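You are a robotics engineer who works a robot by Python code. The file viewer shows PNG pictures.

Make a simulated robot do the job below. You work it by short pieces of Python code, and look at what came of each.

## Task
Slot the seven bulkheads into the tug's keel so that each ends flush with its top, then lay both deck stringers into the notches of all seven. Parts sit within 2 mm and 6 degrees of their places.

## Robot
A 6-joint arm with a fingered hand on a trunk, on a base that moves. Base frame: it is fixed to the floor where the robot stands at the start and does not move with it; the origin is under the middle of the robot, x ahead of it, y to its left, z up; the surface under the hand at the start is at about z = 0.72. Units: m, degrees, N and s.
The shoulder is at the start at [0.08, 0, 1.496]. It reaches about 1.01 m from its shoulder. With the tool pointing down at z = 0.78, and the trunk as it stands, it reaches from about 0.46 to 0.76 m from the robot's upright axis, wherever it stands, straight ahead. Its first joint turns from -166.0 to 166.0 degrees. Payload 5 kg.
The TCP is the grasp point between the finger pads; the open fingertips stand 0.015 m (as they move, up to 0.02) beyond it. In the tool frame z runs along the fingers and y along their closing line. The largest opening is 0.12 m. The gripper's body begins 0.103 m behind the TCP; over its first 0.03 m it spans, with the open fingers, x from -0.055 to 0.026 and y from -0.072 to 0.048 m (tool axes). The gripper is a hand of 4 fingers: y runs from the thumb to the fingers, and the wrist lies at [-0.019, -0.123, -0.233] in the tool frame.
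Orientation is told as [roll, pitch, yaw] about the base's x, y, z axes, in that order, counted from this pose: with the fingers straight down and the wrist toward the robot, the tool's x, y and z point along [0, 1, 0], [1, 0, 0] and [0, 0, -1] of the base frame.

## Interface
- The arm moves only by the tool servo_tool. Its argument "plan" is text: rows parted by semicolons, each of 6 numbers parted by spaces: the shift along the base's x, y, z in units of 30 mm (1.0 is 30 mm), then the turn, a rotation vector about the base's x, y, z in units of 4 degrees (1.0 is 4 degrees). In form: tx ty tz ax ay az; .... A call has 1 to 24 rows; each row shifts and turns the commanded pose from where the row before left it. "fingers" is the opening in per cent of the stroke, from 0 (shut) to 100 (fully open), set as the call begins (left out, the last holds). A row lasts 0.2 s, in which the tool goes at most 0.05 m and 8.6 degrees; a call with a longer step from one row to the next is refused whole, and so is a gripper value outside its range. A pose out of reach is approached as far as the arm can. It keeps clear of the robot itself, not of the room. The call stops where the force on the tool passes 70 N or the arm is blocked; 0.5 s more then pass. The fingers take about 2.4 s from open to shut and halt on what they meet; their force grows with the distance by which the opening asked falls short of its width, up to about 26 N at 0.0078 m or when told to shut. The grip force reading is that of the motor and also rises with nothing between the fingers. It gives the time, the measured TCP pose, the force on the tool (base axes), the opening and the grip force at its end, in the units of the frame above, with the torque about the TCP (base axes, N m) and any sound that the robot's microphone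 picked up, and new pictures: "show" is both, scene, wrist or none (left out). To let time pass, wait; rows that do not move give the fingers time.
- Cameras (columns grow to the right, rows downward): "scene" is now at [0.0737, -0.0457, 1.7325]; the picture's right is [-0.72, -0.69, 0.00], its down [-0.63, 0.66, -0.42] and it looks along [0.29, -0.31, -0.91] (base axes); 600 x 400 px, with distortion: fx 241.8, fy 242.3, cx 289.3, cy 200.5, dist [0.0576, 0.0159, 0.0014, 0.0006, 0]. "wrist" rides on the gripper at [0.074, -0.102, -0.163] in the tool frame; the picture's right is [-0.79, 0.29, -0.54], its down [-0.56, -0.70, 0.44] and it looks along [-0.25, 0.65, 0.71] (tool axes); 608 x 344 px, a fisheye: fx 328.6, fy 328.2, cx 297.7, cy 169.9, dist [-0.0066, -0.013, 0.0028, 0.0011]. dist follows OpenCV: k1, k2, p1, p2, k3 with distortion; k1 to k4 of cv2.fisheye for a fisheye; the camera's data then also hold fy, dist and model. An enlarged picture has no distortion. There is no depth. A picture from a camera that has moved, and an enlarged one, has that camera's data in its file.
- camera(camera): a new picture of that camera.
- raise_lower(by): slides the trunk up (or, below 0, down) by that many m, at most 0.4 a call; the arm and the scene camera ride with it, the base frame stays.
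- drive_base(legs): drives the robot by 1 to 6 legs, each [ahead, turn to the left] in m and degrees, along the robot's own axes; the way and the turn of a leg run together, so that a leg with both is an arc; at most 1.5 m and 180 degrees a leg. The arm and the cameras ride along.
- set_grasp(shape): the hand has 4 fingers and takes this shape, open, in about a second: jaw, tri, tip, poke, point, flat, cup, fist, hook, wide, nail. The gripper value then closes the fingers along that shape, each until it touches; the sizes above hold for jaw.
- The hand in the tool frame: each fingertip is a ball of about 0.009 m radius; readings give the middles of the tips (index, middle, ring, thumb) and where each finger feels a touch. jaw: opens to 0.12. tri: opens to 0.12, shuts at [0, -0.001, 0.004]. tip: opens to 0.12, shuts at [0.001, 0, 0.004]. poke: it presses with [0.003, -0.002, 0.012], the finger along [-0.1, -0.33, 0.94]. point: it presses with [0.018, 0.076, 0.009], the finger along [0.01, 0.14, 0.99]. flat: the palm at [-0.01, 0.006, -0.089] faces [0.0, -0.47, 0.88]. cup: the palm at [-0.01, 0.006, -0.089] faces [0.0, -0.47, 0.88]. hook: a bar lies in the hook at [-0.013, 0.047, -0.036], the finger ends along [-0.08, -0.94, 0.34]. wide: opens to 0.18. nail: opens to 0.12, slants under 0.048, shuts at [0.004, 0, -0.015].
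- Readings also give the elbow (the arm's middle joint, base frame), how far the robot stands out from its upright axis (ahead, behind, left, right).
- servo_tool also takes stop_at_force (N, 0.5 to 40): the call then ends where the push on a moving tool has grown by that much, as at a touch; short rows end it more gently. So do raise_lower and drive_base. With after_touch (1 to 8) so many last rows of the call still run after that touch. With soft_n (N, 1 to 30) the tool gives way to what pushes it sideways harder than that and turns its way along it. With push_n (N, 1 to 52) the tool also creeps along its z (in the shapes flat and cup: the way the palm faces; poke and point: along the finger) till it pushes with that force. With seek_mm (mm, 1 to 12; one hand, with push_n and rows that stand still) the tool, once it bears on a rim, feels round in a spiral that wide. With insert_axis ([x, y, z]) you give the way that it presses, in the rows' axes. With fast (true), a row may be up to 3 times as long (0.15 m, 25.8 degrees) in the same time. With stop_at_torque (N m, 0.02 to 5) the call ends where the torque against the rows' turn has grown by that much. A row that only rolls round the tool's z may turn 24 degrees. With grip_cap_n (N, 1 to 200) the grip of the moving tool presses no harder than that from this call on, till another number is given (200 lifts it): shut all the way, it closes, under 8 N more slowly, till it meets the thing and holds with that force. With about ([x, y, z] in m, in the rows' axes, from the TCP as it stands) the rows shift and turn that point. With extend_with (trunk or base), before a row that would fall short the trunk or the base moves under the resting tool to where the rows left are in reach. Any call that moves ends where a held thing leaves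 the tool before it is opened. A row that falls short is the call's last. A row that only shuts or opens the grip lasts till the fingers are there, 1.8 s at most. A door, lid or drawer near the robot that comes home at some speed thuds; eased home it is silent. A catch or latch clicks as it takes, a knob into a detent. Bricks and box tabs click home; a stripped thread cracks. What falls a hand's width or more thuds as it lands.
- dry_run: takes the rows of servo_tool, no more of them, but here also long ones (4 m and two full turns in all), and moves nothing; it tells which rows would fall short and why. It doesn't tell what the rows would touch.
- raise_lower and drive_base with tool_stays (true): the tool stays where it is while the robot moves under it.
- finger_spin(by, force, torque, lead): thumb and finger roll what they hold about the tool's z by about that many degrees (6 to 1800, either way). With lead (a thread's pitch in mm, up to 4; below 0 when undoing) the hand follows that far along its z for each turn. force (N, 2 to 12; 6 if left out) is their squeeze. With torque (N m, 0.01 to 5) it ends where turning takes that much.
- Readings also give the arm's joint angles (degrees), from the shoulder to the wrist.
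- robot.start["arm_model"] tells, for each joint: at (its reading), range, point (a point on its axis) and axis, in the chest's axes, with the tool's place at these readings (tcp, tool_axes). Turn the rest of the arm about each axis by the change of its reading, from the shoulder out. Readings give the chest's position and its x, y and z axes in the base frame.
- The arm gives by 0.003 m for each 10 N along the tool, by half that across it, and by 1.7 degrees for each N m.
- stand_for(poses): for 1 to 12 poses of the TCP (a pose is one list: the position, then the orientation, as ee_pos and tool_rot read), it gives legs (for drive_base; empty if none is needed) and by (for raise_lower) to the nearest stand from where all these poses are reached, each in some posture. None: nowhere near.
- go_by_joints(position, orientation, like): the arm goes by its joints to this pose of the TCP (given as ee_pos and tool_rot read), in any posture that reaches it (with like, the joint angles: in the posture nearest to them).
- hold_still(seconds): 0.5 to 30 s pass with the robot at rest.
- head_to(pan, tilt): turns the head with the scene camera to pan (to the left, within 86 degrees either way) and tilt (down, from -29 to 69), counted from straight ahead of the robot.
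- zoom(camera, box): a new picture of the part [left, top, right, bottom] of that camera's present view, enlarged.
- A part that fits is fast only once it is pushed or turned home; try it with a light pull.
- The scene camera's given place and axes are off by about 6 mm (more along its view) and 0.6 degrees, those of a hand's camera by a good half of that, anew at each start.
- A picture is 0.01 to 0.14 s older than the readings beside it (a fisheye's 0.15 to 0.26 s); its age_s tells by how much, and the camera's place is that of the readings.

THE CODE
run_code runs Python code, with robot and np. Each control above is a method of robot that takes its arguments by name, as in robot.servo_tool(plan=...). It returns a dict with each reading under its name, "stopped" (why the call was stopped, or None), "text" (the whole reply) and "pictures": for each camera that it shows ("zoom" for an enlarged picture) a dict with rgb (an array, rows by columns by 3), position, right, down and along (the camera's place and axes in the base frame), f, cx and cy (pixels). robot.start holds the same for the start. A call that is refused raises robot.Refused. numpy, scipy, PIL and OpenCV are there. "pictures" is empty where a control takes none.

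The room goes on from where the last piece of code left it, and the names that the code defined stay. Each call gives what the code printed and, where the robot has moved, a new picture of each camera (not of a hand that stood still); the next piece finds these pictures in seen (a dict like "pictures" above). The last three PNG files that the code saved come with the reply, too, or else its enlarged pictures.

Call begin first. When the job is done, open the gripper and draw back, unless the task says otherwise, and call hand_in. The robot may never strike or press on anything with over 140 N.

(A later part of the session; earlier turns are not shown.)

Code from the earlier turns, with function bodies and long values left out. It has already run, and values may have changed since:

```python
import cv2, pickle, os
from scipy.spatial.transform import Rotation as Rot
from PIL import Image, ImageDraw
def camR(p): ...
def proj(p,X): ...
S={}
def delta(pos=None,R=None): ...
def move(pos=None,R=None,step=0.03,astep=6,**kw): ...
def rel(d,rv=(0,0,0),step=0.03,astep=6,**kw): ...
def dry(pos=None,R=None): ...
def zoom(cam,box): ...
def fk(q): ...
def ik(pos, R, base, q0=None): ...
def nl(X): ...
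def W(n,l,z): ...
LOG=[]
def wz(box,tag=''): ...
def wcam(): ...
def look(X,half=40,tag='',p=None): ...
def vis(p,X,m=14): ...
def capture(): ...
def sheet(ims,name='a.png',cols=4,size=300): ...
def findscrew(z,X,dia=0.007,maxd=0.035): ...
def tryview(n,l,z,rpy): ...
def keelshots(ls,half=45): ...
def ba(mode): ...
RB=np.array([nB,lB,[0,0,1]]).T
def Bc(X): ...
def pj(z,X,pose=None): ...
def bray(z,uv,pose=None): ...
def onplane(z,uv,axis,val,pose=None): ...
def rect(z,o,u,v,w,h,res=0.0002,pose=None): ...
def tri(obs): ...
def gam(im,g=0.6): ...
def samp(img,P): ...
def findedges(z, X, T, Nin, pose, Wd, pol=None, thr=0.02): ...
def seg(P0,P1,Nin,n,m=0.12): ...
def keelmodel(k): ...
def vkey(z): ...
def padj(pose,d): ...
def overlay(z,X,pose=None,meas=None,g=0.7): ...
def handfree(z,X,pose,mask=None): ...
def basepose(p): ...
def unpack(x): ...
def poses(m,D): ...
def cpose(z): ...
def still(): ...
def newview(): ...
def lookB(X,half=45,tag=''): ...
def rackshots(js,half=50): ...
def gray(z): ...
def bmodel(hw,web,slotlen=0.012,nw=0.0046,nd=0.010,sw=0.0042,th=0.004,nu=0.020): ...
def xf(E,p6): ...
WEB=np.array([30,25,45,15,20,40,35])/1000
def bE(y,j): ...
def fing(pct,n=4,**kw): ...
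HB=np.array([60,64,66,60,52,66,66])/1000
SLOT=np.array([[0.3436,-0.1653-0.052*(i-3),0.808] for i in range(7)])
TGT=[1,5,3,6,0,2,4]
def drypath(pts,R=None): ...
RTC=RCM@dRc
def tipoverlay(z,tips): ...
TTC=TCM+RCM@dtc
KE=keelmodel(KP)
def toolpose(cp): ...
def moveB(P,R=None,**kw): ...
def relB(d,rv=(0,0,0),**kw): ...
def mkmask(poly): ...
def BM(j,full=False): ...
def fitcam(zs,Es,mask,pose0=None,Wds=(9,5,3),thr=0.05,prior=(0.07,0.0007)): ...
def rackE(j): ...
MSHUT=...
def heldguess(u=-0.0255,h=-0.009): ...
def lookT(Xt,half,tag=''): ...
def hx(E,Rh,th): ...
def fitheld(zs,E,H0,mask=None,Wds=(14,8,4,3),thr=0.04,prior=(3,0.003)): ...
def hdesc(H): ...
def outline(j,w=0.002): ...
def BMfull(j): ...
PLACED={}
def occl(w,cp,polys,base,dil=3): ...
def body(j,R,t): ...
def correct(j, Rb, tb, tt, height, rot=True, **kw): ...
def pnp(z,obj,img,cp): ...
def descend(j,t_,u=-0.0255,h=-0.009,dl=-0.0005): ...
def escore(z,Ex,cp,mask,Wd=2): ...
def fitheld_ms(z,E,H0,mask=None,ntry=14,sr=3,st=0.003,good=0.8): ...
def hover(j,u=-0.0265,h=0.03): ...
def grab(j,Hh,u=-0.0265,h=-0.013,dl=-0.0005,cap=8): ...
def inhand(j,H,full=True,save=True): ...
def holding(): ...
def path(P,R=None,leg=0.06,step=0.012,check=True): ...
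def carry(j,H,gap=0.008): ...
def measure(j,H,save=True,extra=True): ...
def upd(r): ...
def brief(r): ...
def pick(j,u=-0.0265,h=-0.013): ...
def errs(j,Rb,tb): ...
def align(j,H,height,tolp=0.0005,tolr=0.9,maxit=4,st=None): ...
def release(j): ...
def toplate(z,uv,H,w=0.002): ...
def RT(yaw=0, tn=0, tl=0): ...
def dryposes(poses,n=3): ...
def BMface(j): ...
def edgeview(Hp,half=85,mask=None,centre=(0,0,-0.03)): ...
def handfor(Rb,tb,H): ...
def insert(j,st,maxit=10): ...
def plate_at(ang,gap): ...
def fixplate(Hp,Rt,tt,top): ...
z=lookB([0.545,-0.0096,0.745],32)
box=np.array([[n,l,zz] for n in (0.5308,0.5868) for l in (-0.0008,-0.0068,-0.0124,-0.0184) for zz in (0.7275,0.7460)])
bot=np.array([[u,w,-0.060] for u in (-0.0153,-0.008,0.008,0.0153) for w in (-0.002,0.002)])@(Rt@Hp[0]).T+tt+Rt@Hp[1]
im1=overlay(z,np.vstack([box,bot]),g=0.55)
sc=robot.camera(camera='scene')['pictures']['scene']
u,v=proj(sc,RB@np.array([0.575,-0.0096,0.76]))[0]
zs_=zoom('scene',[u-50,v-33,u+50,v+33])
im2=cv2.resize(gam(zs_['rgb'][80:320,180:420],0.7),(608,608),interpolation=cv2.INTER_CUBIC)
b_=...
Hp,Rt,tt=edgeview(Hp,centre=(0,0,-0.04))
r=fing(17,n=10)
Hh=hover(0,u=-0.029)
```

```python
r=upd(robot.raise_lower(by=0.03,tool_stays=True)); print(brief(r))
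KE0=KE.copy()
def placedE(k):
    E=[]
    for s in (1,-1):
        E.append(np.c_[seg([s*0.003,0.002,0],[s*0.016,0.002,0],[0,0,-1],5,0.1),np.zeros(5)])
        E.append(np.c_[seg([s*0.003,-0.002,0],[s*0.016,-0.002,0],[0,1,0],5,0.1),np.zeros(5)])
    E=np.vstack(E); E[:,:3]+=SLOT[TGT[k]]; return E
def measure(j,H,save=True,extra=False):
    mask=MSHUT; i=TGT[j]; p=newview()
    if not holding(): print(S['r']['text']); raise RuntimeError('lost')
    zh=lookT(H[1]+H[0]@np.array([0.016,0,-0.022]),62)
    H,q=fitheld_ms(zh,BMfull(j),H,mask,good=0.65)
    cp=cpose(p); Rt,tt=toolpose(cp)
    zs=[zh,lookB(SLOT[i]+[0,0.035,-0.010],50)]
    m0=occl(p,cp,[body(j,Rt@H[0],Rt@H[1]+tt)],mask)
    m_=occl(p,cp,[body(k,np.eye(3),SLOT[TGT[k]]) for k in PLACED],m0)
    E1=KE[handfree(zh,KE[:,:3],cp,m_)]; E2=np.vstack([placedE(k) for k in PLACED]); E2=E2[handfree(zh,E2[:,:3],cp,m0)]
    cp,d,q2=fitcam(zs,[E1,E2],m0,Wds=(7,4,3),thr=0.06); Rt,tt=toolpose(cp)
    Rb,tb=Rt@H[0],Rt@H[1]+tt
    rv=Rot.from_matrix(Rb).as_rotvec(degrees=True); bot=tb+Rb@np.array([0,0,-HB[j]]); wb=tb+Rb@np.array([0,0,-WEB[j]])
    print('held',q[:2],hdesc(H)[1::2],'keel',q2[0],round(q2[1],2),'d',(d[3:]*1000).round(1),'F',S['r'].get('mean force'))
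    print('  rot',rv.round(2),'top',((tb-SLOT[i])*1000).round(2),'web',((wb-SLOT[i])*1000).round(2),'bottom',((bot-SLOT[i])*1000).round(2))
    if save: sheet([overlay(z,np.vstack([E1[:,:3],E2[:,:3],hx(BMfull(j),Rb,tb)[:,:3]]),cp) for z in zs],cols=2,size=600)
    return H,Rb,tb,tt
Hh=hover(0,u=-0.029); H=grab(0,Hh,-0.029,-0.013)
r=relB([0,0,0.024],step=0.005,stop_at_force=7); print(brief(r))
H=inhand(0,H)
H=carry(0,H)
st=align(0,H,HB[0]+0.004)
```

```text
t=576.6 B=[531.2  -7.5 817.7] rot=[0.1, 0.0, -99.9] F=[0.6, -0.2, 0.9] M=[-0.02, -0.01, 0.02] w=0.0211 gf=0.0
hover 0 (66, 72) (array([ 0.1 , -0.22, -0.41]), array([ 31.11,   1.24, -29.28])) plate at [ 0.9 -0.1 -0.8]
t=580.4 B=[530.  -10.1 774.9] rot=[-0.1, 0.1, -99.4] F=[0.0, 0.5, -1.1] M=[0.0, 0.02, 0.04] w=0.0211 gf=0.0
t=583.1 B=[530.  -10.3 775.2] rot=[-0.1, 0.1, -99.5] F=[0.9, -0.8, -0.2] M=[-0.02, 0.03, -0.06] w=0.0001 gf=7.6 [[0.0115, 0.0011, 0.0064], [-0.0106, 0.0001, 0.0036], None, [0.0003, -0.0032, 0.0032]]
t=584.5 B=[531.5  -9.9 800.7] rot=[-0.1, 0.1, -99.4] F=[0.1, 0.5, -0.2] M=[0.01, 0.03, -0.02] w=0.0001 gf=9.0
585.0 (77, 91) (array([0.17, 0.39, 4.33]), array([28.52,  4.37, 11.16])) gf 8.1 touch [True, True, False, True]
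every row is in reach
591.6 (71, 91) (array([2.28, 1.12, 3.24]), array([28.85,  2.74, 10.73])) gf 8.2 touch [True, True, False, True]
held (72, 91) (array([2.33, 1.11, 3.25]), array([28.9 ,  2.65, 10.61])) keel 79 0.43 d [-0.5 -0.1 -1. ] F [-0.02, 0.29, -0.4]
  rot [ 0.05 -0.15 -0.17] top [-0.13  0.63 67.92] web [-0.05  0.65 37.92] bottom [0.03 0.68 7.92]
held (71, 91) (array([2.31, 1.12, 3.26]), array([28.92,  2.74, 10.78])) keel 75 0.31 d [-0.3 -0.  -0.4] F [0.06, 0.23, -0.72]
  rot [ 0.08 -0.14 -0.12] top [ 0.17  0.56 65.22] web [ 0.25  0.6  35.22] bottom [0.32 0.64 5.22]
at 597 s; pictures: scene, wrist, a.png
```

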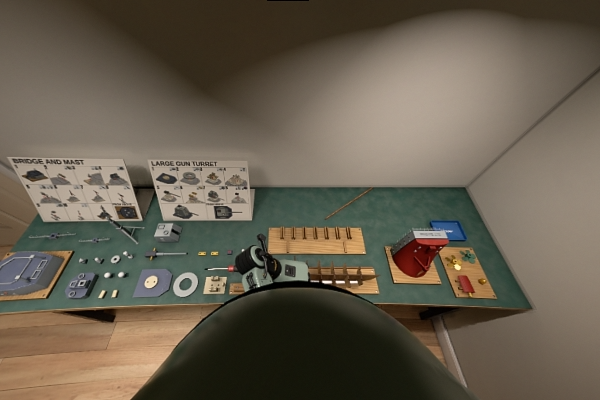

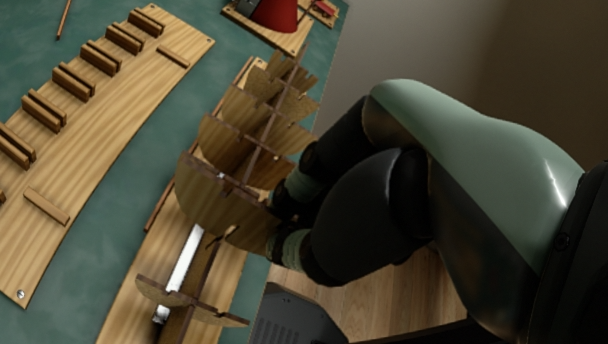

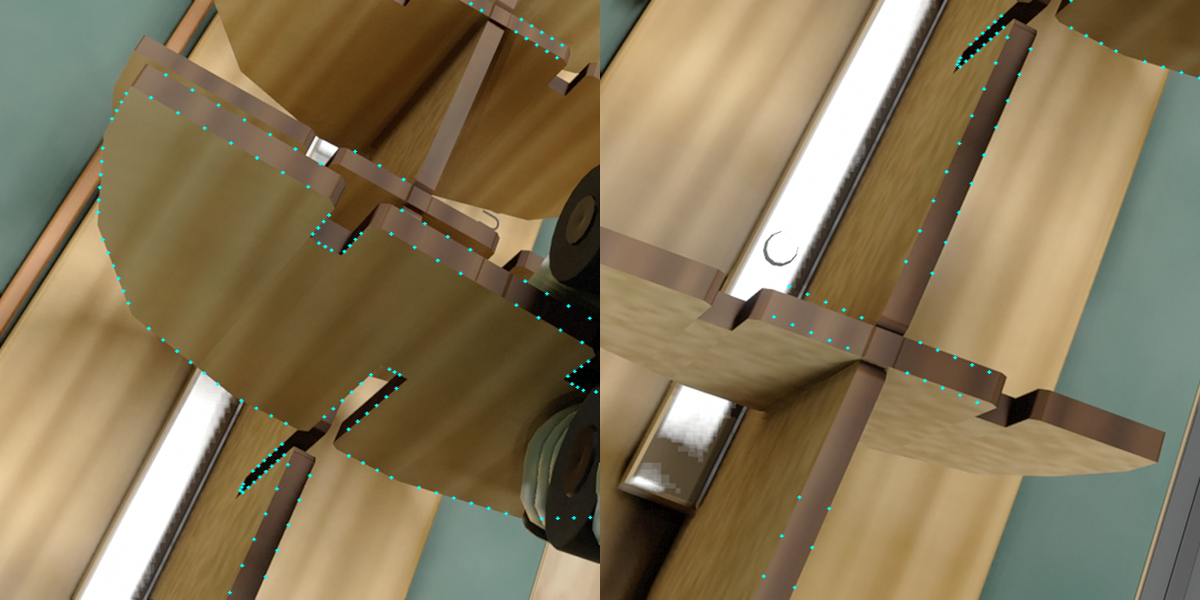

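```python
ok,st=insert(0,st)
```

```text
t=599.0 B=[316.  -61.6 830.3] rot=[1.2, -2.2, -102.8] F=[-2.0, 0.3, 0.4] M=[-0.02, -0.01, 0.02] w=0.0001 gf=8.2
held (60, 91) (array([2.39, 1.59, 3.18]), array([28.99,  2.61, 10.43])) keel 20 0.59 d [ 0.  -0.2 -1.2] F [-0.65, -0.26, 0.07]
  rot [0.1  0.39 0.23] top [ 1.72  0.17 29.69] web [ 1.51  0.22 -0.31] bottom [  1.31   0.28 -30.3 ]
t=601.0 B=[315.6 -59.5 813.2] rot=[1.2, -2.2, -102.8] F=[-0.3, -0.8, -0.4] M=[-0.01, 0.04, 0.01] w=0.0001 gf=7.7
held (60, 91) (array([2.34, 1.16, 1.96]), array([29.  ,  1.81, 10.66])) keel 22 0.39 d [-0.5 -0.1  0.6] F [-1.35, -0.7, 0.26]
  rot [ 0.05 -0.03 -1.03] top [ 0.4   0.87 14.11] web [  0.42   0.89 -15.89] bottom [  0.43   0.92 -45.89]
t=602.6 B=[315.  -62.8 799.4] rot=[1.2, -2.2, -102.8] F=[-1.4, -0.7, 1.0] M=[0.02, 0.03, -0.03] w=0.0001 gf=8.0
held (58, 91) (array([2.6 , 0.91, 2.66]), array([28.89,  2.42, 11.43])) keel 6 0.18 d [-0.   0.2 -0.2] F [-0.86, -0.15, 1.05]
  rot [ 0.36 -0.31 -0.29] top [ 0.83 -0.2  -0.02] web [  0.99  -0.01 -30.02] bottom [  1.15   0.18 -60.01]
flush -0.02
at 603 s; pictures: scene, wrist, a.png
```

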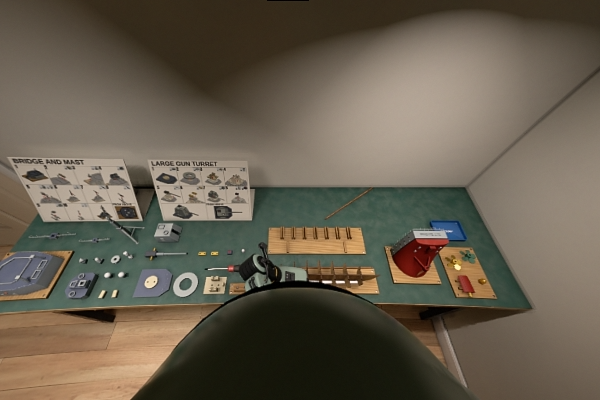

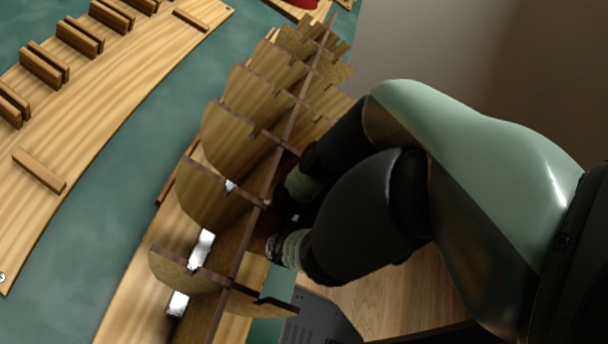

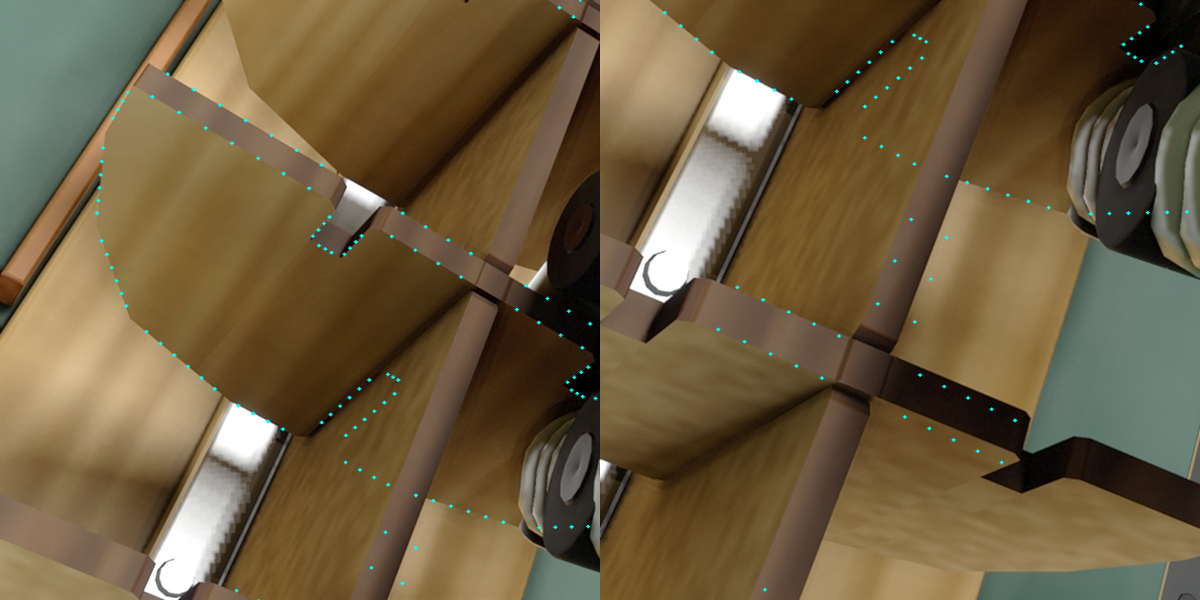

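```python
r=fing(12,n=3); r=relB([-0.002,0,0.001]); r=relB([0,0,0.038],step=0.008,stop_at_force=4); print(brief(r)); PLACED[0]=True
r=relB([0,0,0.025],step=0.02)
CHK=[]
for (n,l,zz,yw,js) in [(0.33,0.02,0.87,-80,[0,1,2]),(0.33,-0.10,0.87,-90,[1,2,3,4]),(0.33,-0.22,0.87,-90,[3,4,5,6])]:
    d=dryposes([([n,l,zz],RT(yw))]); print(d[:100])
    moveB([n,l,zz],RT(yw)); newview()
    CHK.append({i:lookB(SLOT[i]+[0.012,0,-0.012],45) for i in js})
sheet([gam(z['rgb'],0.7) for V in CHK for z in V.values()],cols=4,size=380)
```

```text
t=607.3 B=[313.9 -60.3 834.8] rot=[1.2, -2.2, -102.8] F=[0.0, -0.6, -0.8] M=[0.0, -0.01, -0.03] w=0.014 gf=0.1
every row is in reach
every row is in reach
every row is in reach
at 613 s; pictures: scene, wrist, a.png
```

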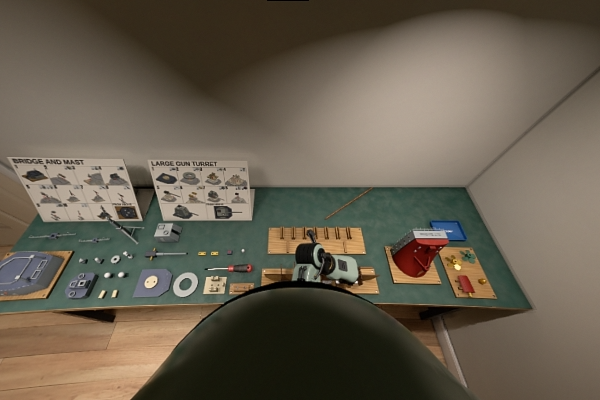

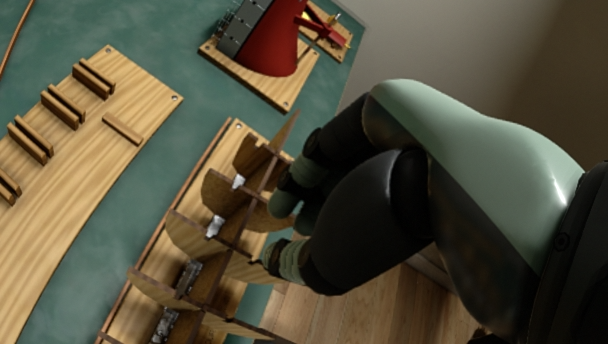

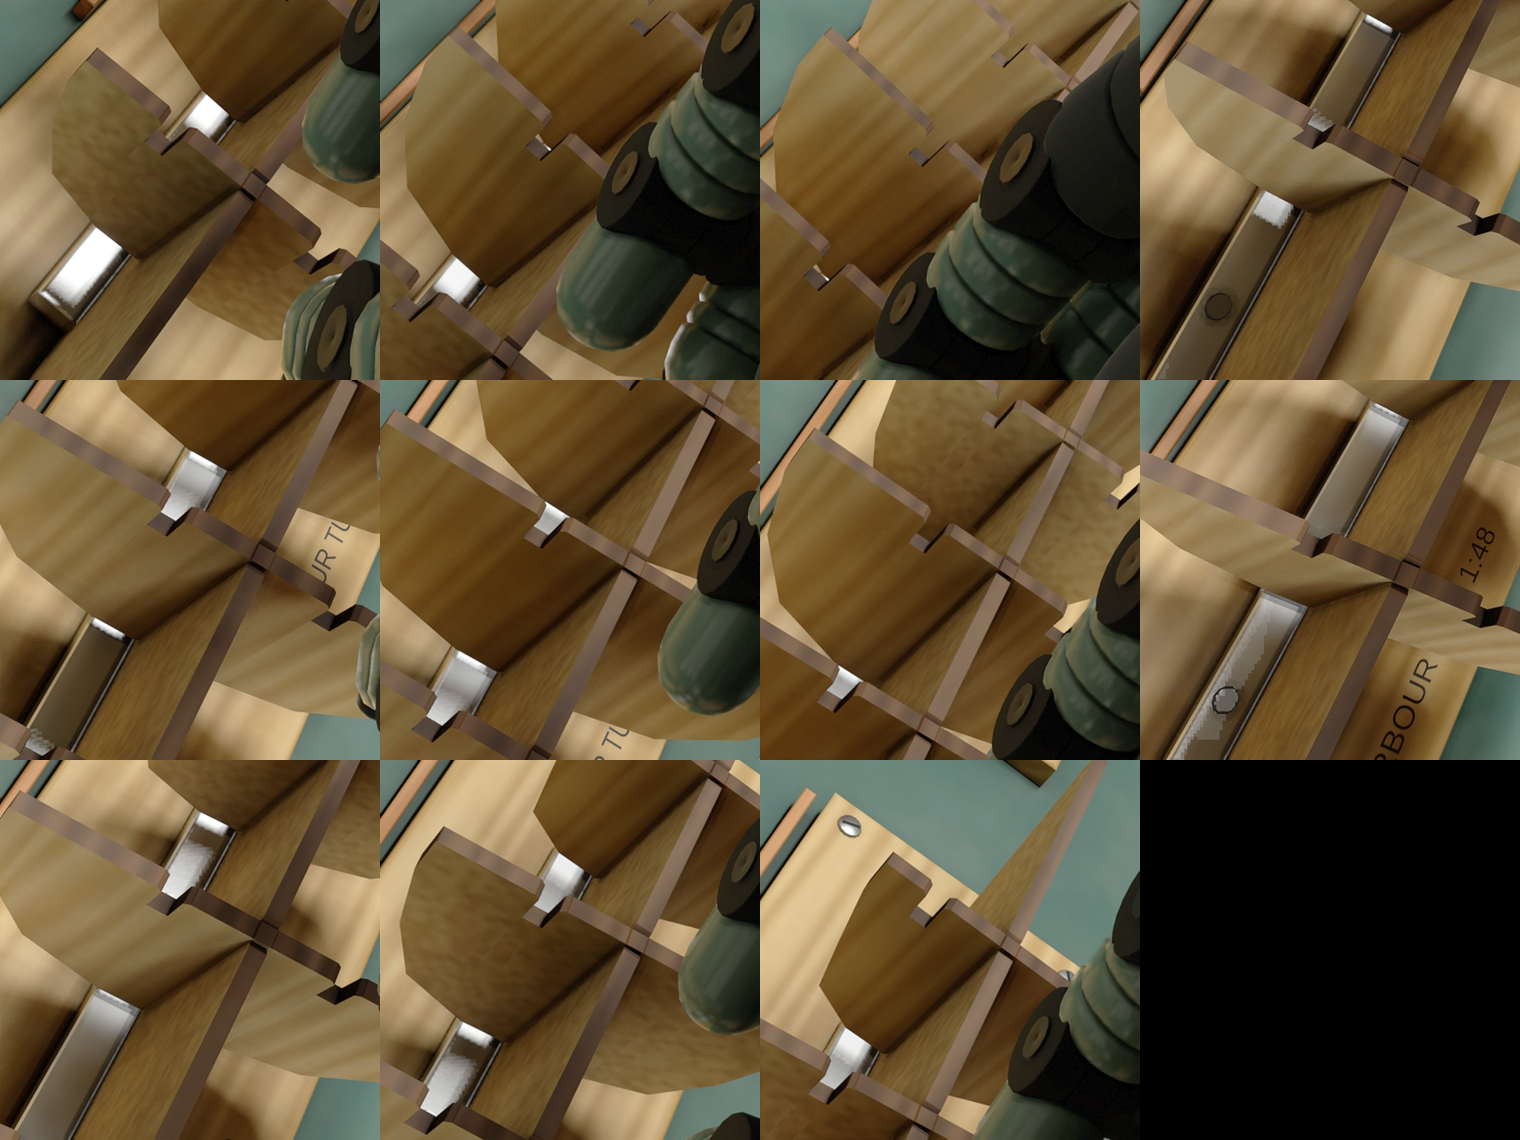

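```python
SV={}
moveB([0.42,-0.30,0.85],RT(-90)); newview(); SV['1R_a']=lookB([0.40,-0.395,0.724],29)
moveB([0.45,-0.33,0.86],RT(-130)); newview(); SV['1R_b']=lookB([0.40,-0.395,0.724],29)
moveB([0.42,-0.03,0.83],RT(-90)); newview(); SV['1L_a']=lookB([0.397,-0.075,0.724],29)
moveB([0.58,-0.15,0.83],RT(-60)); newview(); SV['2N_a']=lookB([0.645,-0.22,0.724],29); SV['2F_a']=lookB([0.835,-0.49,0.724],29)
moveB([0.62,-0.26,0.83],RT(0)); newview(); SV['2N_b']=lookB([0.645,-0.22,0.724],29)
sheet([gam(z['rgb'],0.75) for z in SV.values()],cols=3,size=500)
```

```text
at 626 s; pictures: scene, wrist, a.png
```

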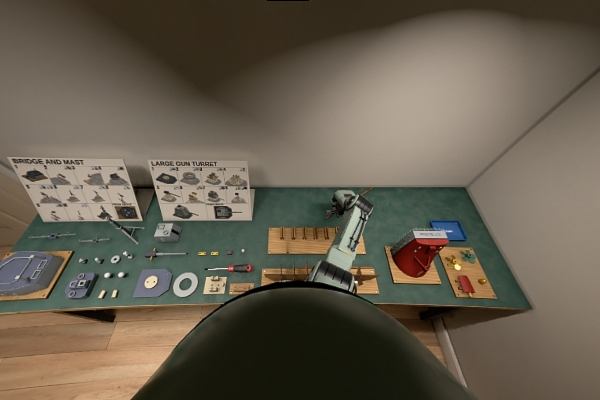

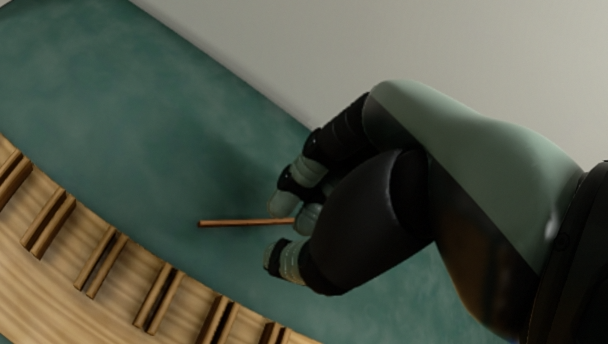

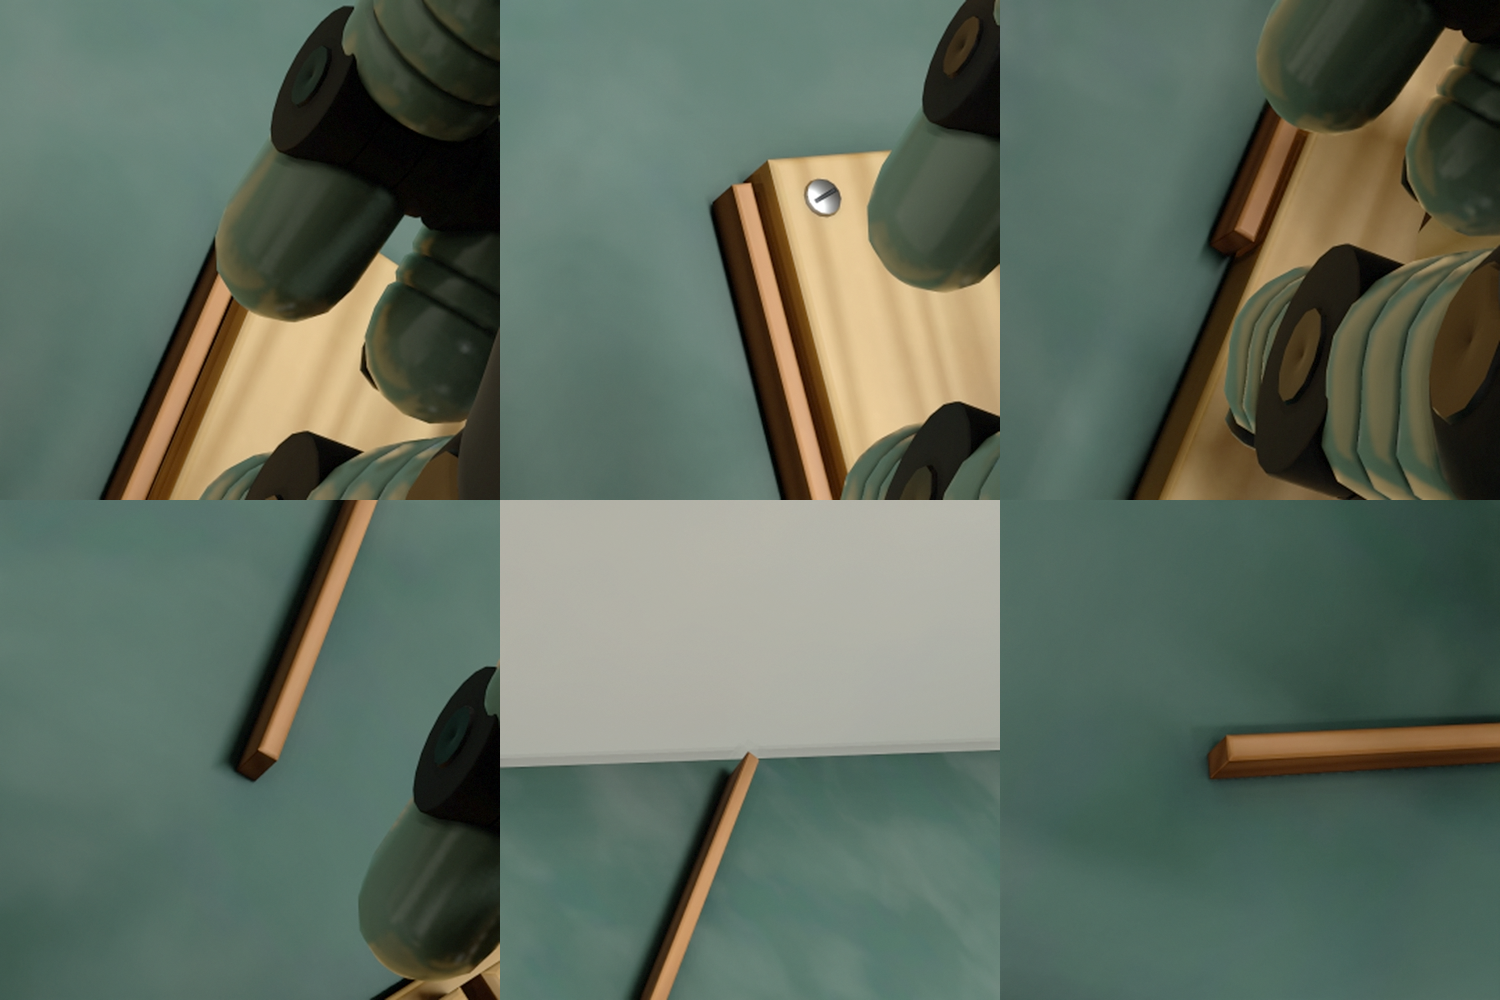

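```python
k_=608/500
def px(x,y): return [(x%500)*k_,(y%500)*k_]
za_,zb_=SV['2N_a'],SV['2N_b']
for nm,a_,b_ in [('top left',px(258,749),px(1227,736)),('top right',px(277,760),px(1228,762)),('bot left',px(234,769),px(1209,753)),('bot right',px(253,781),px(1209,779))]:
    print(nm,*tri([bray(za_,a_),bray(zb_,b_)]))
print(onplane(za_,[px(234,769),px(253,781)],2,0.7205),onplane(zb_,[px(1209,753),px(1209,779)],2,0.7205))
for zt in (0.7285,0.7305):
    print(zt,'near',onplane(za_,[px(258,749),px(277,760)],2,zt),'far',onplane(SV['2F_a'],[px(749,752),px(759,758)],2,zt))
    print('  s1 R',onplane(SV['1R_b'],[px(733,184),px(751,183)],2,zt),'L',onplane(SV['1L_a'],[px(1236,231),px(1254,242)],2,zt))
print('s1 bottom far edge',onplane(SV['1R_b'],[px(713,203)],2,0.7205),onplane(SV['1L_a'],[px(1211,244)],2,0.7205))
print('board top far edge',onplane(SV['1R_b'],[px(769,160),px(843,480)],2,0.7325),onplane(SV['1L_a'],[px(1302,165),px(1160,497)],2,0.7325))
print('wall',onplane(SV['2F_a'],[px(501,767),px(999,750)],2,0.7205))
```

```text
top left [ 0.6402 -0.2186  0.7287] [np.float64(0.5265945493335734), np.float64(0.5265945493336474)]
top right [ 0.6369 -0.2207  0.7287] [np.float64(0.6237393261195922), np.float64(0.6237393261194446)]
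bot left [ 0.6407 -0.2186  0.7194] [np.float64(0.4742619271860735), np.float64(0.4742619271860544)]
bot right [ 0.6371 -0.2207  0.7194] [np.float64(0.528665634033222), np.float64(0.5286656340331984)]
[[ 0.6409 -0.2181  0.7205]
 [ 0.6374 -0.2203  0.7205]] [[ 0.6397 -0.2183  0.7205]
 [ 0.6361 -0.2203  0.7205]]
0.7285 near [[ 0.6407 -0.2191  0.7285]
 [ 0.6375 -0.2213  0.7285]] far [[ 0.8329 -0.4896  0.7285]
 [ 0.8307 -0.4923  0.7285]]
  s1 R [[ 0.402  -0.4021  0.7285]
 [ 0.3982 -0.402   0.7285]] L [[ 0.3992 -0.0719  0.7285]
 [ 0.3955 -0.0719  0.7285]]
0.7305 near [[ 0.6403 -0.2176  0.7305]
 [ 0.6371 -0.2199  0.7305]] far [[ 0.8311 -0.4861  0.7305]
 [ 0.8288 -0.4888  0.7305]]
  s1 R [[ 0.4031 -0.4014  0.7305]
 [ 0.3994 -0.4013  0.7305]] L [[ 0.3999 -0.0708  0.7305]
 [ 0.3962 -0.0708  0.7305]]
s1 bottom far edge [[ 0.4026 -0.4015  0.7205]] [[ 0.3997 -0.0717  0.7205]]
board top far edge [[ 0.3956 -0.4049  0.7325]
 [ 0.397  -0.3435  0.7325]] [[ 0.3942 -0.0871  0.7325]
 [ 0.3952 -0.0252  0.7325]]
wall [[ 0.8379 -0.398   0.7205]
 [ 0.8379 -0.6425  0.7205]]
at 626 s; pictures: none, as the robot has not moved
```

```python
moveB([0.55,-0.22,0.87],RT(-60)); 
moveB([0.47,-0.30,0.88],RT(-100)); p1=newview(); f1=lookB([0.43,-0.50,0.79],90)
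moveB([0.36,-0.30,0.88],RT(-80)); p2=newview(); f2=lookB([0.43,-0.50,0.79],90)
Image.fromarray(gam(np.hstack([f1['rgb'],f2['rgb']]),0.75)).save('a.png')
```

```text
at 632 s; pictures: scene, wrist, a.png
```

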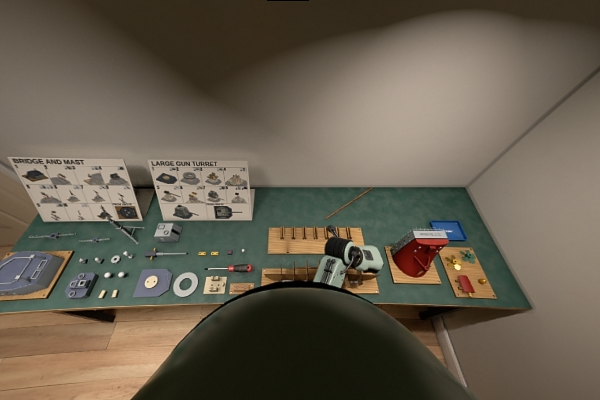

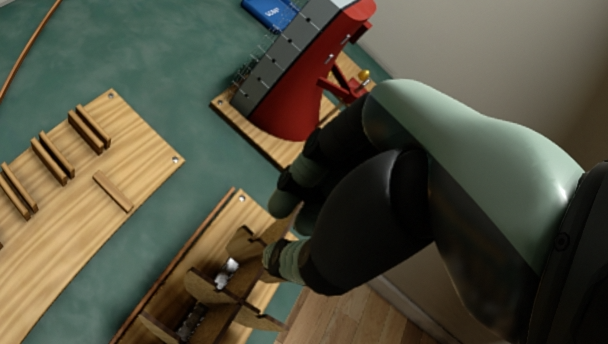

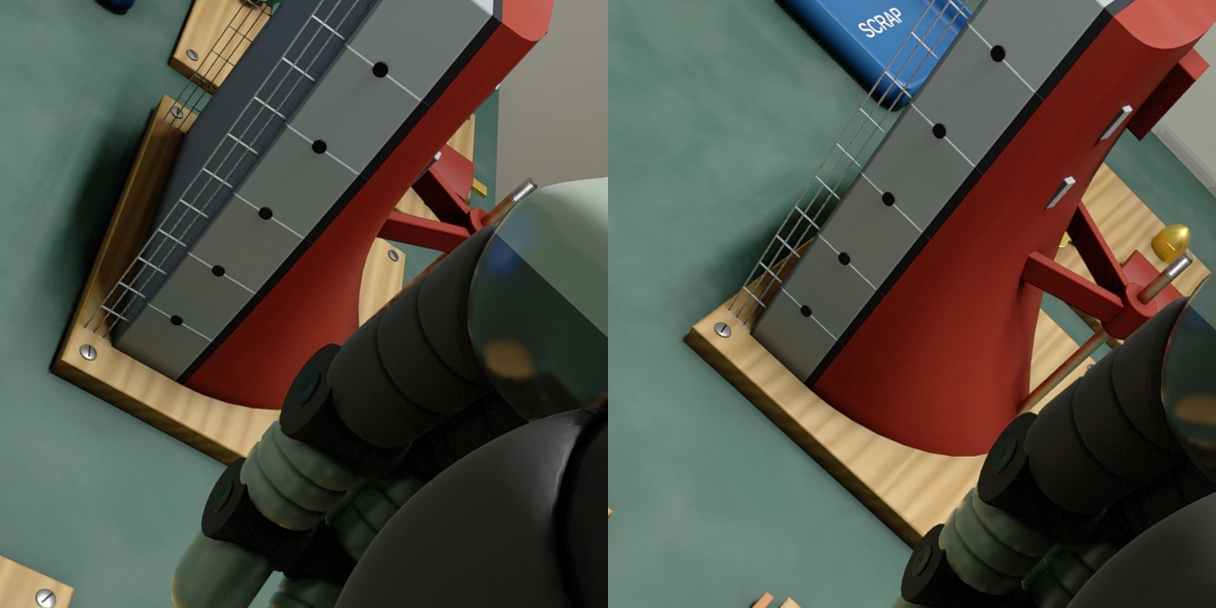

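```python
for nm,a_,b_ in [('board far-left top',[60,358],[694-608,324]),('hull base deck corner',[112,345],[751-608,335]),('hull base waterline',[184,385],[815-608,391]),('port5',[380,69],[998-608,53]),('port1',[177,320],[805-608,311]),('top waterline',[503,22],[1112-608,14]),('shaft tip',[530,185],[1183-608,260])]:
    print(nm,*tri([bray(f1,a_),bray(f2,b_)]))
print('board left edge',onplane(f2,[[918-608,545]],2,0.7205))
zz=CHK[2][6]; print('bow',onplane(zz,[[(1104-760)*608/380,2]],2,0.811))
r=upd(robot.set_grasp(shape='poke')); r=still(); print(r['fingertips'],r['grip_width'])
```

```text
board far-left top [ 0.4978 -0.4756  0.7301] [np.float64(0.1761527778188227), np.float64(0.17615277781861594)]
hull base deck corner [ 0.4798 -0.4947  0.7299] [np.float64(0.5412715750059567), np.float64(0.5412715750058216)]
hull base waterline [ 0.4439 -0.4958  0.7292] [np.float64(0.019022297790492207), np.float64(0.019022297790448197)]
port5 [ 0.4664 -0.5063  0.8919] [np.float64(0.3386058163059362), np.float64(0.3386058163060102)]
port1 [ 0.4665 -0.4921  0.7641] [np.float64(0.6291440818875702), np.float64(0.6291440818876916)]
top waterline [ 0.446  -0.5099  0.925 ] [np.float64(0.47078390154941924), np.float64(0.47078390154940314)]
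shaft tip [ 0.368  -0.5684  0.8577] [np.float64(0.8475744658549269), np.float64(0.8475744658549015)]
board left edge [[ 0.3651 -0.4774  0.7205]]
bow [[ 0.3434 -0.3946  0.811 ]]
[[0.0037, 0.0017, 0.0036], [-0.0119, -0.0049, -0.0545], [-0.0326, -0.0081, -0.0647], [0.0079, -0.004, -0.0487]] 0.0
at 634 s; pictures: scene, wrist
```

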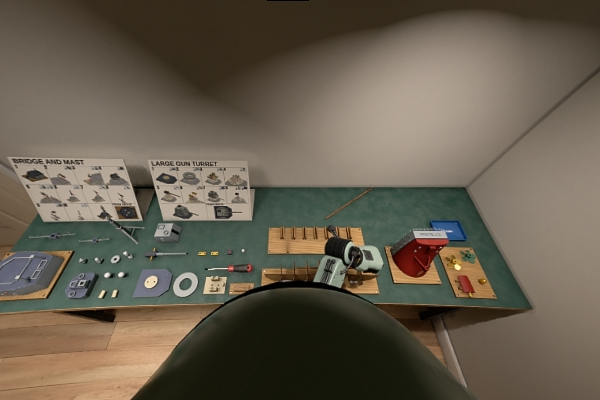

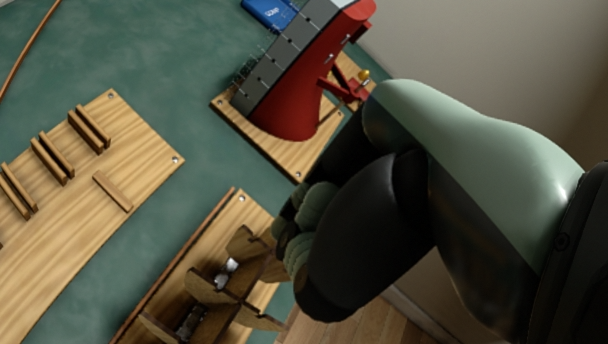

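```python
r=upd(robot.set_grasp(shape='tip')); r=fing(10,n=10)
moveB([0.52,-0.15,0.90],RT(-45)); moveB([0.55,-0.12,0.92],RT(0))
print(dryposes([([0.55,-0.10,0.95],RT(0,-60,0))]))
moveB([0.55,-0.10,0.95],RT(0,-60,0),astep=5); r=still(); print(r['fingertips'])
def scenerect(o,u,v,w,h,res):
    sc=robot.camera(camera='scene')['pictures']['scene']; c=S['p']+S['R']@(np.array(o)+np.array(u)*w/2+np.array(v)*h/2); a,b=proj(sc,c)[0]
    z=zoom('scene',[a-60,b-40,a+60,b+40])
    return rect(z,S['p']+S['R']@np.array(o),S['R']@np.array(u,float),S['R']@np.array(v,float),w,h,res,(camR(z),z['position']))
im=scenerect([0,-0.12,-0.16],[0,1,0],[0,0,1],0.22,0.2,0.00025).copy()
for k_ in range(0,23,2): cv2.line(im,(k_*40,0),(k_*40,799),(255,255,0) if k_==12 else (90,90,90),1)
for k_ in range(0,21,2): cv2.line(im,(0,k_*40),(879,k_*40),(255,255,0) if k_==16 else (90,90,90),1)
Image.fromarray(gam(im,0.75)).save('a.png')
```

```text
every row is in reach
[[0.0024, 0.0151, 0.0053], [-0.0119, -0.0049, -0.0545], [-0.0327, -0.0082, -0.0656], [0.0002, -0.0159, 0.0033]]
at 647 s; pictures: scene, wrist, a.png
```

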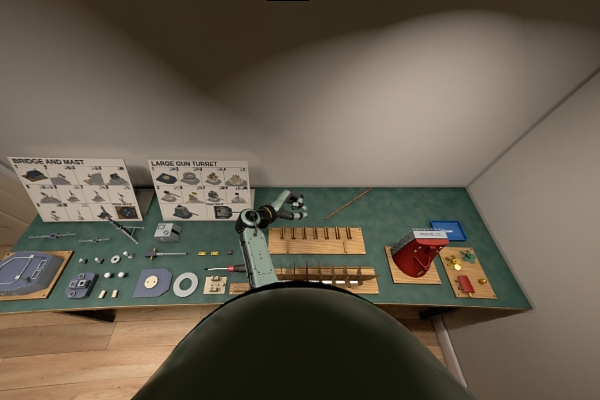

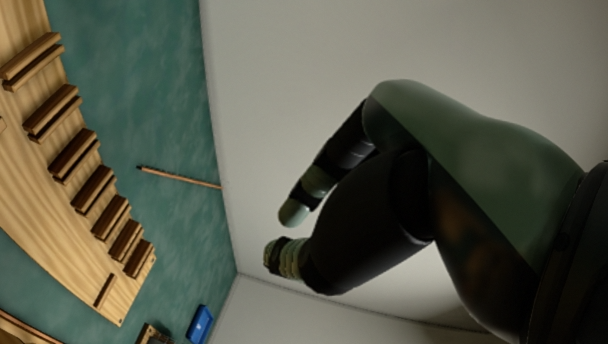

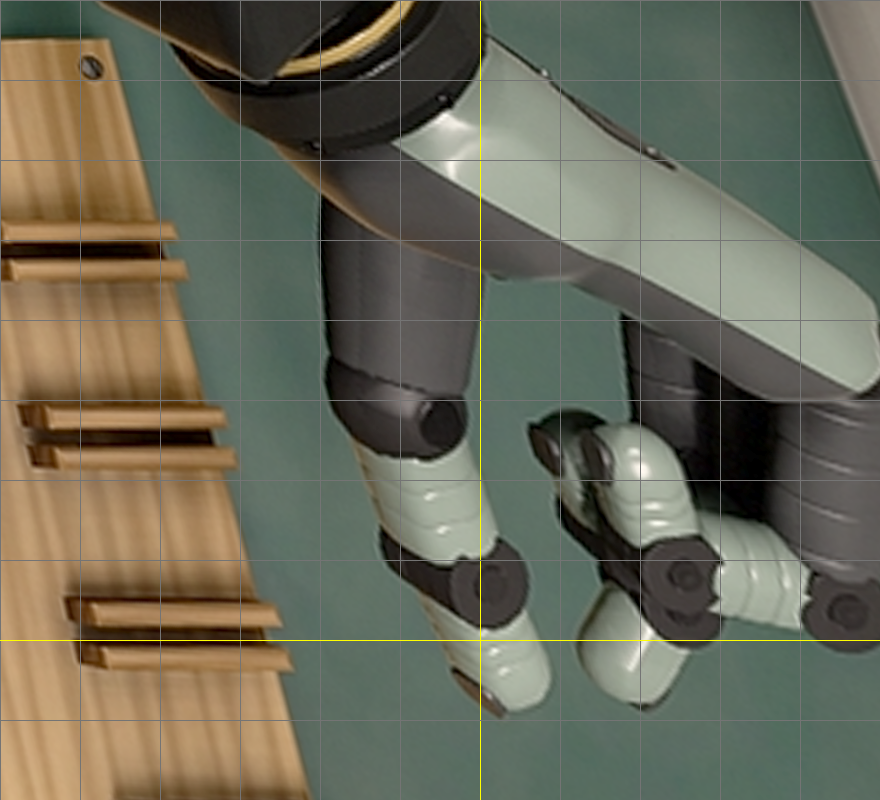

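```python
moveB([0.55,-0.10,0.90],RT(0),astep=5); r=fing(1,n=4); tips=np.array(r['fingertips']); print(tips[[0,3]],r['gripper_force'])
Ra=RT(90,0,28); thumb=tips[3]
Pa=np.array([0.4042,-0.050,0.7305])-Ra@thumb; print(Pa)
print(dryposes([([0.50,-0.04,0.86],RT(90)),(Pa+[0.02,0,0.07],Ra),(Pa,Ra),(Pa+[0,-0.06,0],Ra)]))
```

```text
[[ 0.0032  0.0076  0.0048]
 [-0.0002 -0.0066  0.0031]] 7.7
[ 0.4055 -0.0434  0.7333]
would fall short: row 6, 7, 8, 9, 10, 11, 12 (row 6: the arm is stretched; short by 0.004 m and 1.0 degrees; the last pose is in reach with the trunk moved by -0.1 m; with extend_with the robot looks for a place from which the rows are in reach)
at 651 s; pictures: scene, wrist
```

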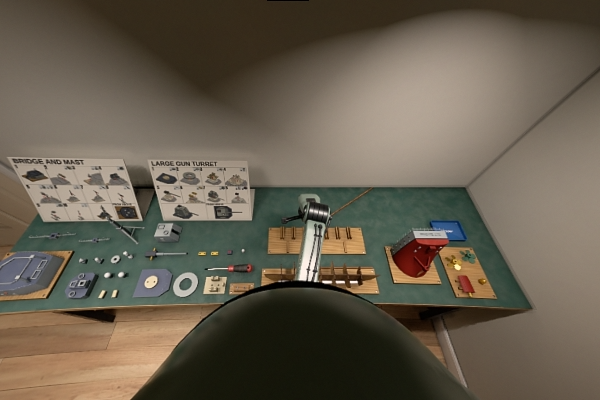

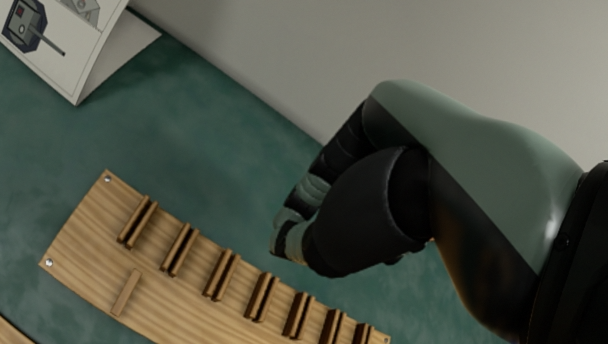

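```python
r=fing(4,n=4); tips=np.array(r['fingertips']); print(tips[[0,3]],r['gripper_force']); thumb=tips[3]
moveB([0.53,-0.05,0.85],RT(0))
r=upd(robot.raise_lower(by=-0.09,tool_stays=True)); print(brief(r),r['chest position'])
Pa=np.array([0.4042,-0.050,0.7305])-Ra@thumb
d=dryposes([([0.50,-0.04,0.82],RT(45)),([0.46,-0.04,0.80],RT(90,0,10)),(Pa+[0.02,0,0.04],Ra),(Pa,Ra),(Pa+[0,-0.06,0],Ra)]); print(d)
```

```text
[[ 0.0025  0.0123  0.0054]
 [-0.0001 -0.0124  0.0026]] 0.1
t=655.7 B=[529.1 -52.2 850.7] rot=[0.3, 0.2, -9.7] F=[-0.1, 0.2, 0.0] M=[0.01, -0.01, 0.0] w=0.005 gf=0.0 [-0.0625, -0.0258, 1.4378]
every row is in reach
at 656 s; pictures: scene, wrist
```

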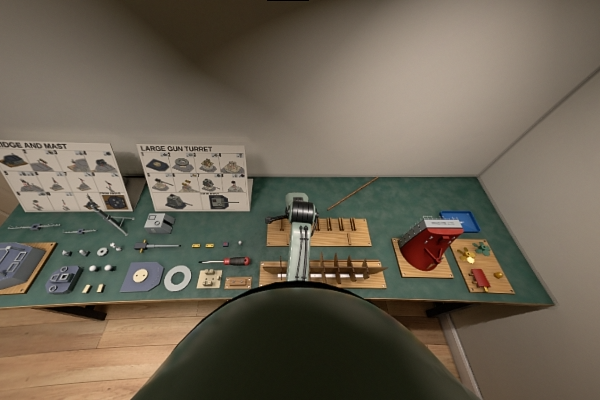

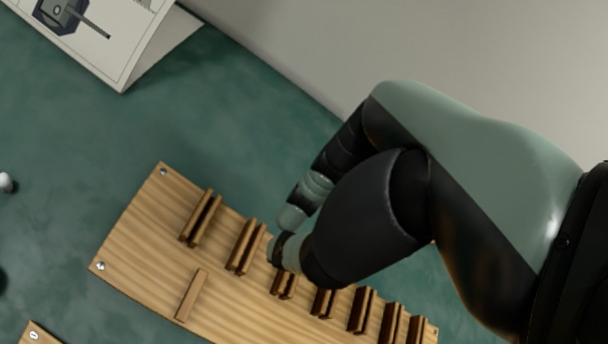

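```python
Ra=RT(90,9,28)
Pa=np.array([0.4042,-0.052,0.7305])-Ra@thumb
print((tips[[0,3]]@Ra.T+Pa))
d=dryposes([([0.50,-0.04,0.82],RT(45)),([0.46,-0.04,0.80],RT(90,0,10)),(Pa+[0.02,0,0.04],Ra),(Pa,Ra),(Pa+[0,-0.06,0],Ra)]); print(d)
assert d.startswith('every')
moveB([0.50,-0.04,0.82],RT(45)); moveB([0.46,-0.04,0.80],RT(90,0,10)); r=moveB(Pa+[0.02,0,0.04],Ra,step=0.015,astep=4); still()
r=moveB(Pa+[0.004,0,0.008],Ra,step=0.005,stop_at_force=3); print(brief(r))
def tipsB():
    Rt,tt=toolpose(cpose(S['w'])); return np.array(S['r']['fingertips'])@Rt.T+tt
newview(); print(tipsB()[[0,3]])
z=lookB([0.40,-0.075,0.728],50)
Image.fromarray(overlay(z,np.array([[0.3957,-0.0715,0.7295],[0.3997,-0.0715,0.7295],[0.3961,-0.12,0.7295],[0.4001,-0.12,0.7295],[0.3945,-0.06,0.7325],[0.3945,-0.1,0.7325]]))).save('a.png')
```

```text
[[ 0.4006 -0.0274  0.7331]
 [ 0.4042 -0.052   0.7305]]
would fall short: row 14, 15 (row 14: the arm is stretched; short by 0.015 m and 0.0 degrees; the last pose is in reach with the trunk moved by -0.05 m; with extend_with the robot looks for a place from which the rows are in reach)
Traceback (most recent call last):
  File "code94", line 6, in <module>
    assert d.startswith('every')
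           ~~~~~~~~~~~~^^^^^^^^^
AssertionError
at 656 s; pictures: scene, wrist
```

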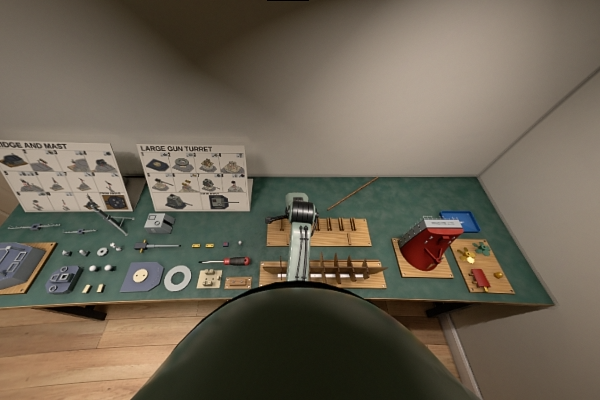

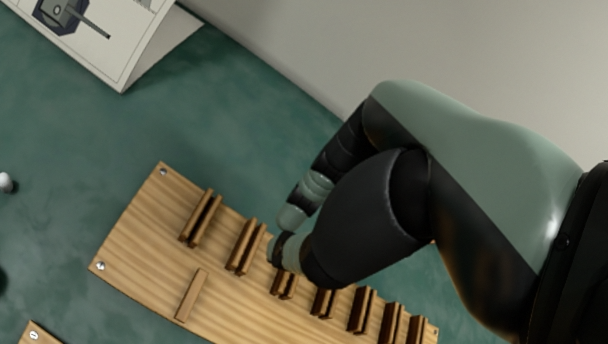

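```python
r=upd(robot.raise_lower(by=-0.04,tool_stays=True))
Ra=RT(76,8,28)
Pa=np.array([0.4042,-0.052,0.7305])-Ra@thumb
print((tips[[0,3]]@Ra.T+Pa), Pa+Ra@np.array([0.009,-0.036,-0.085]))
d=dryposes([([0.50,-0.04,0.81],RT(40)),([0.46,-0.04,0.785],RT(76,0,10)),(Pa+[0.02,0,0.03],Ra),(Pa,Ra),(Pa+[0,-0.06,0],Ra)]); print(d)
assert d.startswith('every')
moveB([0.50,-0.04,0.81],RT(40)); moveB([0.46,-0.04,0.785],RT(76,0,10)); r=moveB(Pa+[0.02,0,0.03],Ra,step=0.015,astep=4); still()
r=moveB(Pa+[0.004,0,0.008],Ra,step=0.005,stop_at_force=3); print(brief(r))
def tipsB():
    Rt,tt=toolpose(cpose(S['w'])); return np.array(S['r']['fingertips'])@Rt.T+tt
newview(); print(tipsB()[[0,3]])
z=lookB([0.40,-0.075,0.728],50)
Image.fromarray(overlay(z,np.array([[0.3957,-0.0715,0.7295],[0.3997,-0.0715,0.7295],[0.3961,-0.12,0.7295],[0.4001,-0.12,0.7295],[0.3945,-0.06,0.7325],[0.3945,-0.1,0.7325]]))).save('a.png')
```

```text
[[ 0.4059 -0.0271  0.7299]
 [ 0.4042 -0.052   0.7305]] [ 0.4325 -0.0842  0.811 ]
every row is in reach
t=664.0 B=[411.7 -39.1 740.6] rot=[28.9, -1.2, 67.7] F=[0.6, 0.9, 0.4] M=[-0.05, 0.01, -0.01] w=0.005 gf=0.1
[[ 0.4092 -0.0259  0.738 ]
 [ 0.4074 -0.0508  0.7386]]
at 665 s; pictures: scene, wrist, a.png
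```

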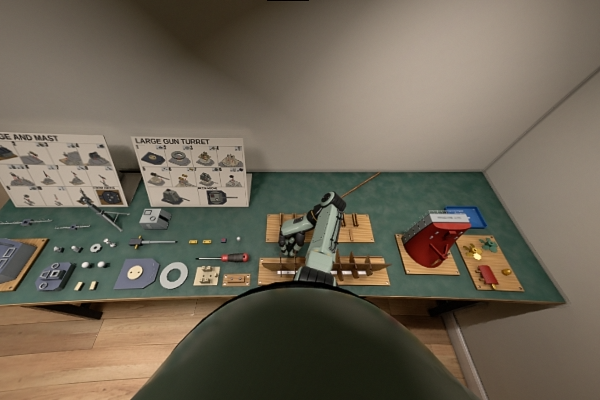

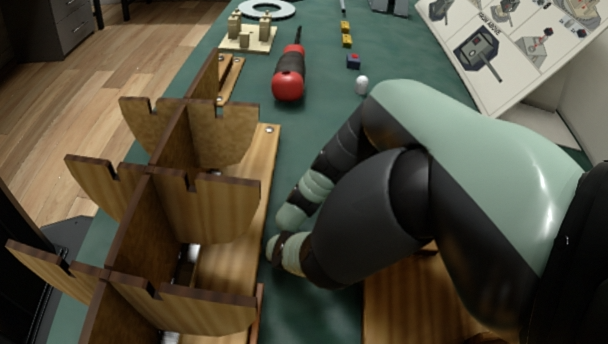

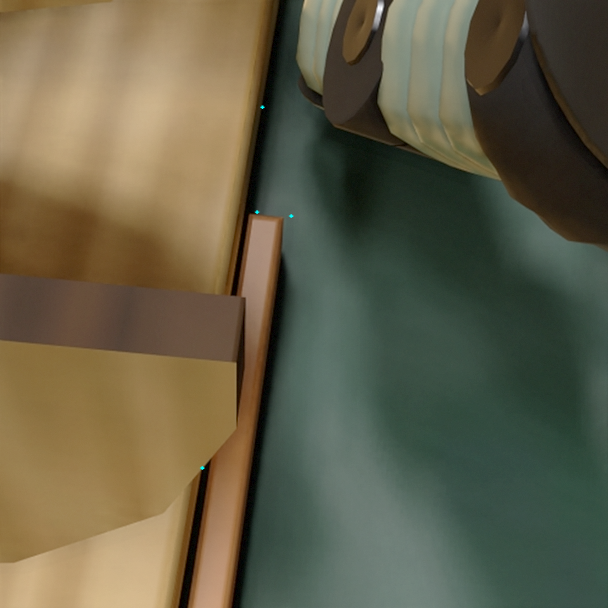

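```python
r=relB([-0.0043,0,-0.0072],step=0.003,stop_at_force=2.5); print(brief(r),r.get('touch'))
newview(); print(tipsB()[[0,3]],S['r'].get('touch'),S['r']['mean force'])
r=relB([0,-0.026,0],step=0.003,stop_at_force=2.5); print(brief(r),r.get('touch'))
newview(); print(tipsB()[[0,3]],S['r'].get('touch'),S['r']['mean force'])
z=lookB([0.40,-0.09,0.728],50)
```

```text
!! 665.8 stopped in row 3: the force on the tool changed by as much as was asked; the commanded pos {}
t=665.8 B=[409.2 -39.9 736.5] rot=[28.9, -1.2, 67.7] F=[-0.4, 0.8, 0.1] M=[0.01, 0.0, -0.01] w=0.0041 gf=0.1 [None, None, None, [-0.0082, -0.0135, 0.0133]]
[[ 0.406  -0.0265  0.7334]
 [ 0.4037 -0.0509  0.7325]] [None, None, None, [-0.0068, -0.0152, 0.0144]] [0.29, 0.01, 1.97]
t=668.5 B=[409.2 -66.8 735.6] rot=[28.9, -1.2, 67.7] F=[0.1, 0.6, 0.5] M=[0.02, -0.03, 0.01] w=0.0056 gf=0.0 [None, None, None, [-0.0062, -0.0164, 0.014]]
[[ 0.406  -0.0532  0.7336]
 [ 0.4033 -0.0791  0.7325]] [None, None, None, [-0.0081, -0.016, 0.0135]] [0.04, 0.01, 0.84]
at 669 s; pictures: scene, wrist, 1155_zoom.png
```

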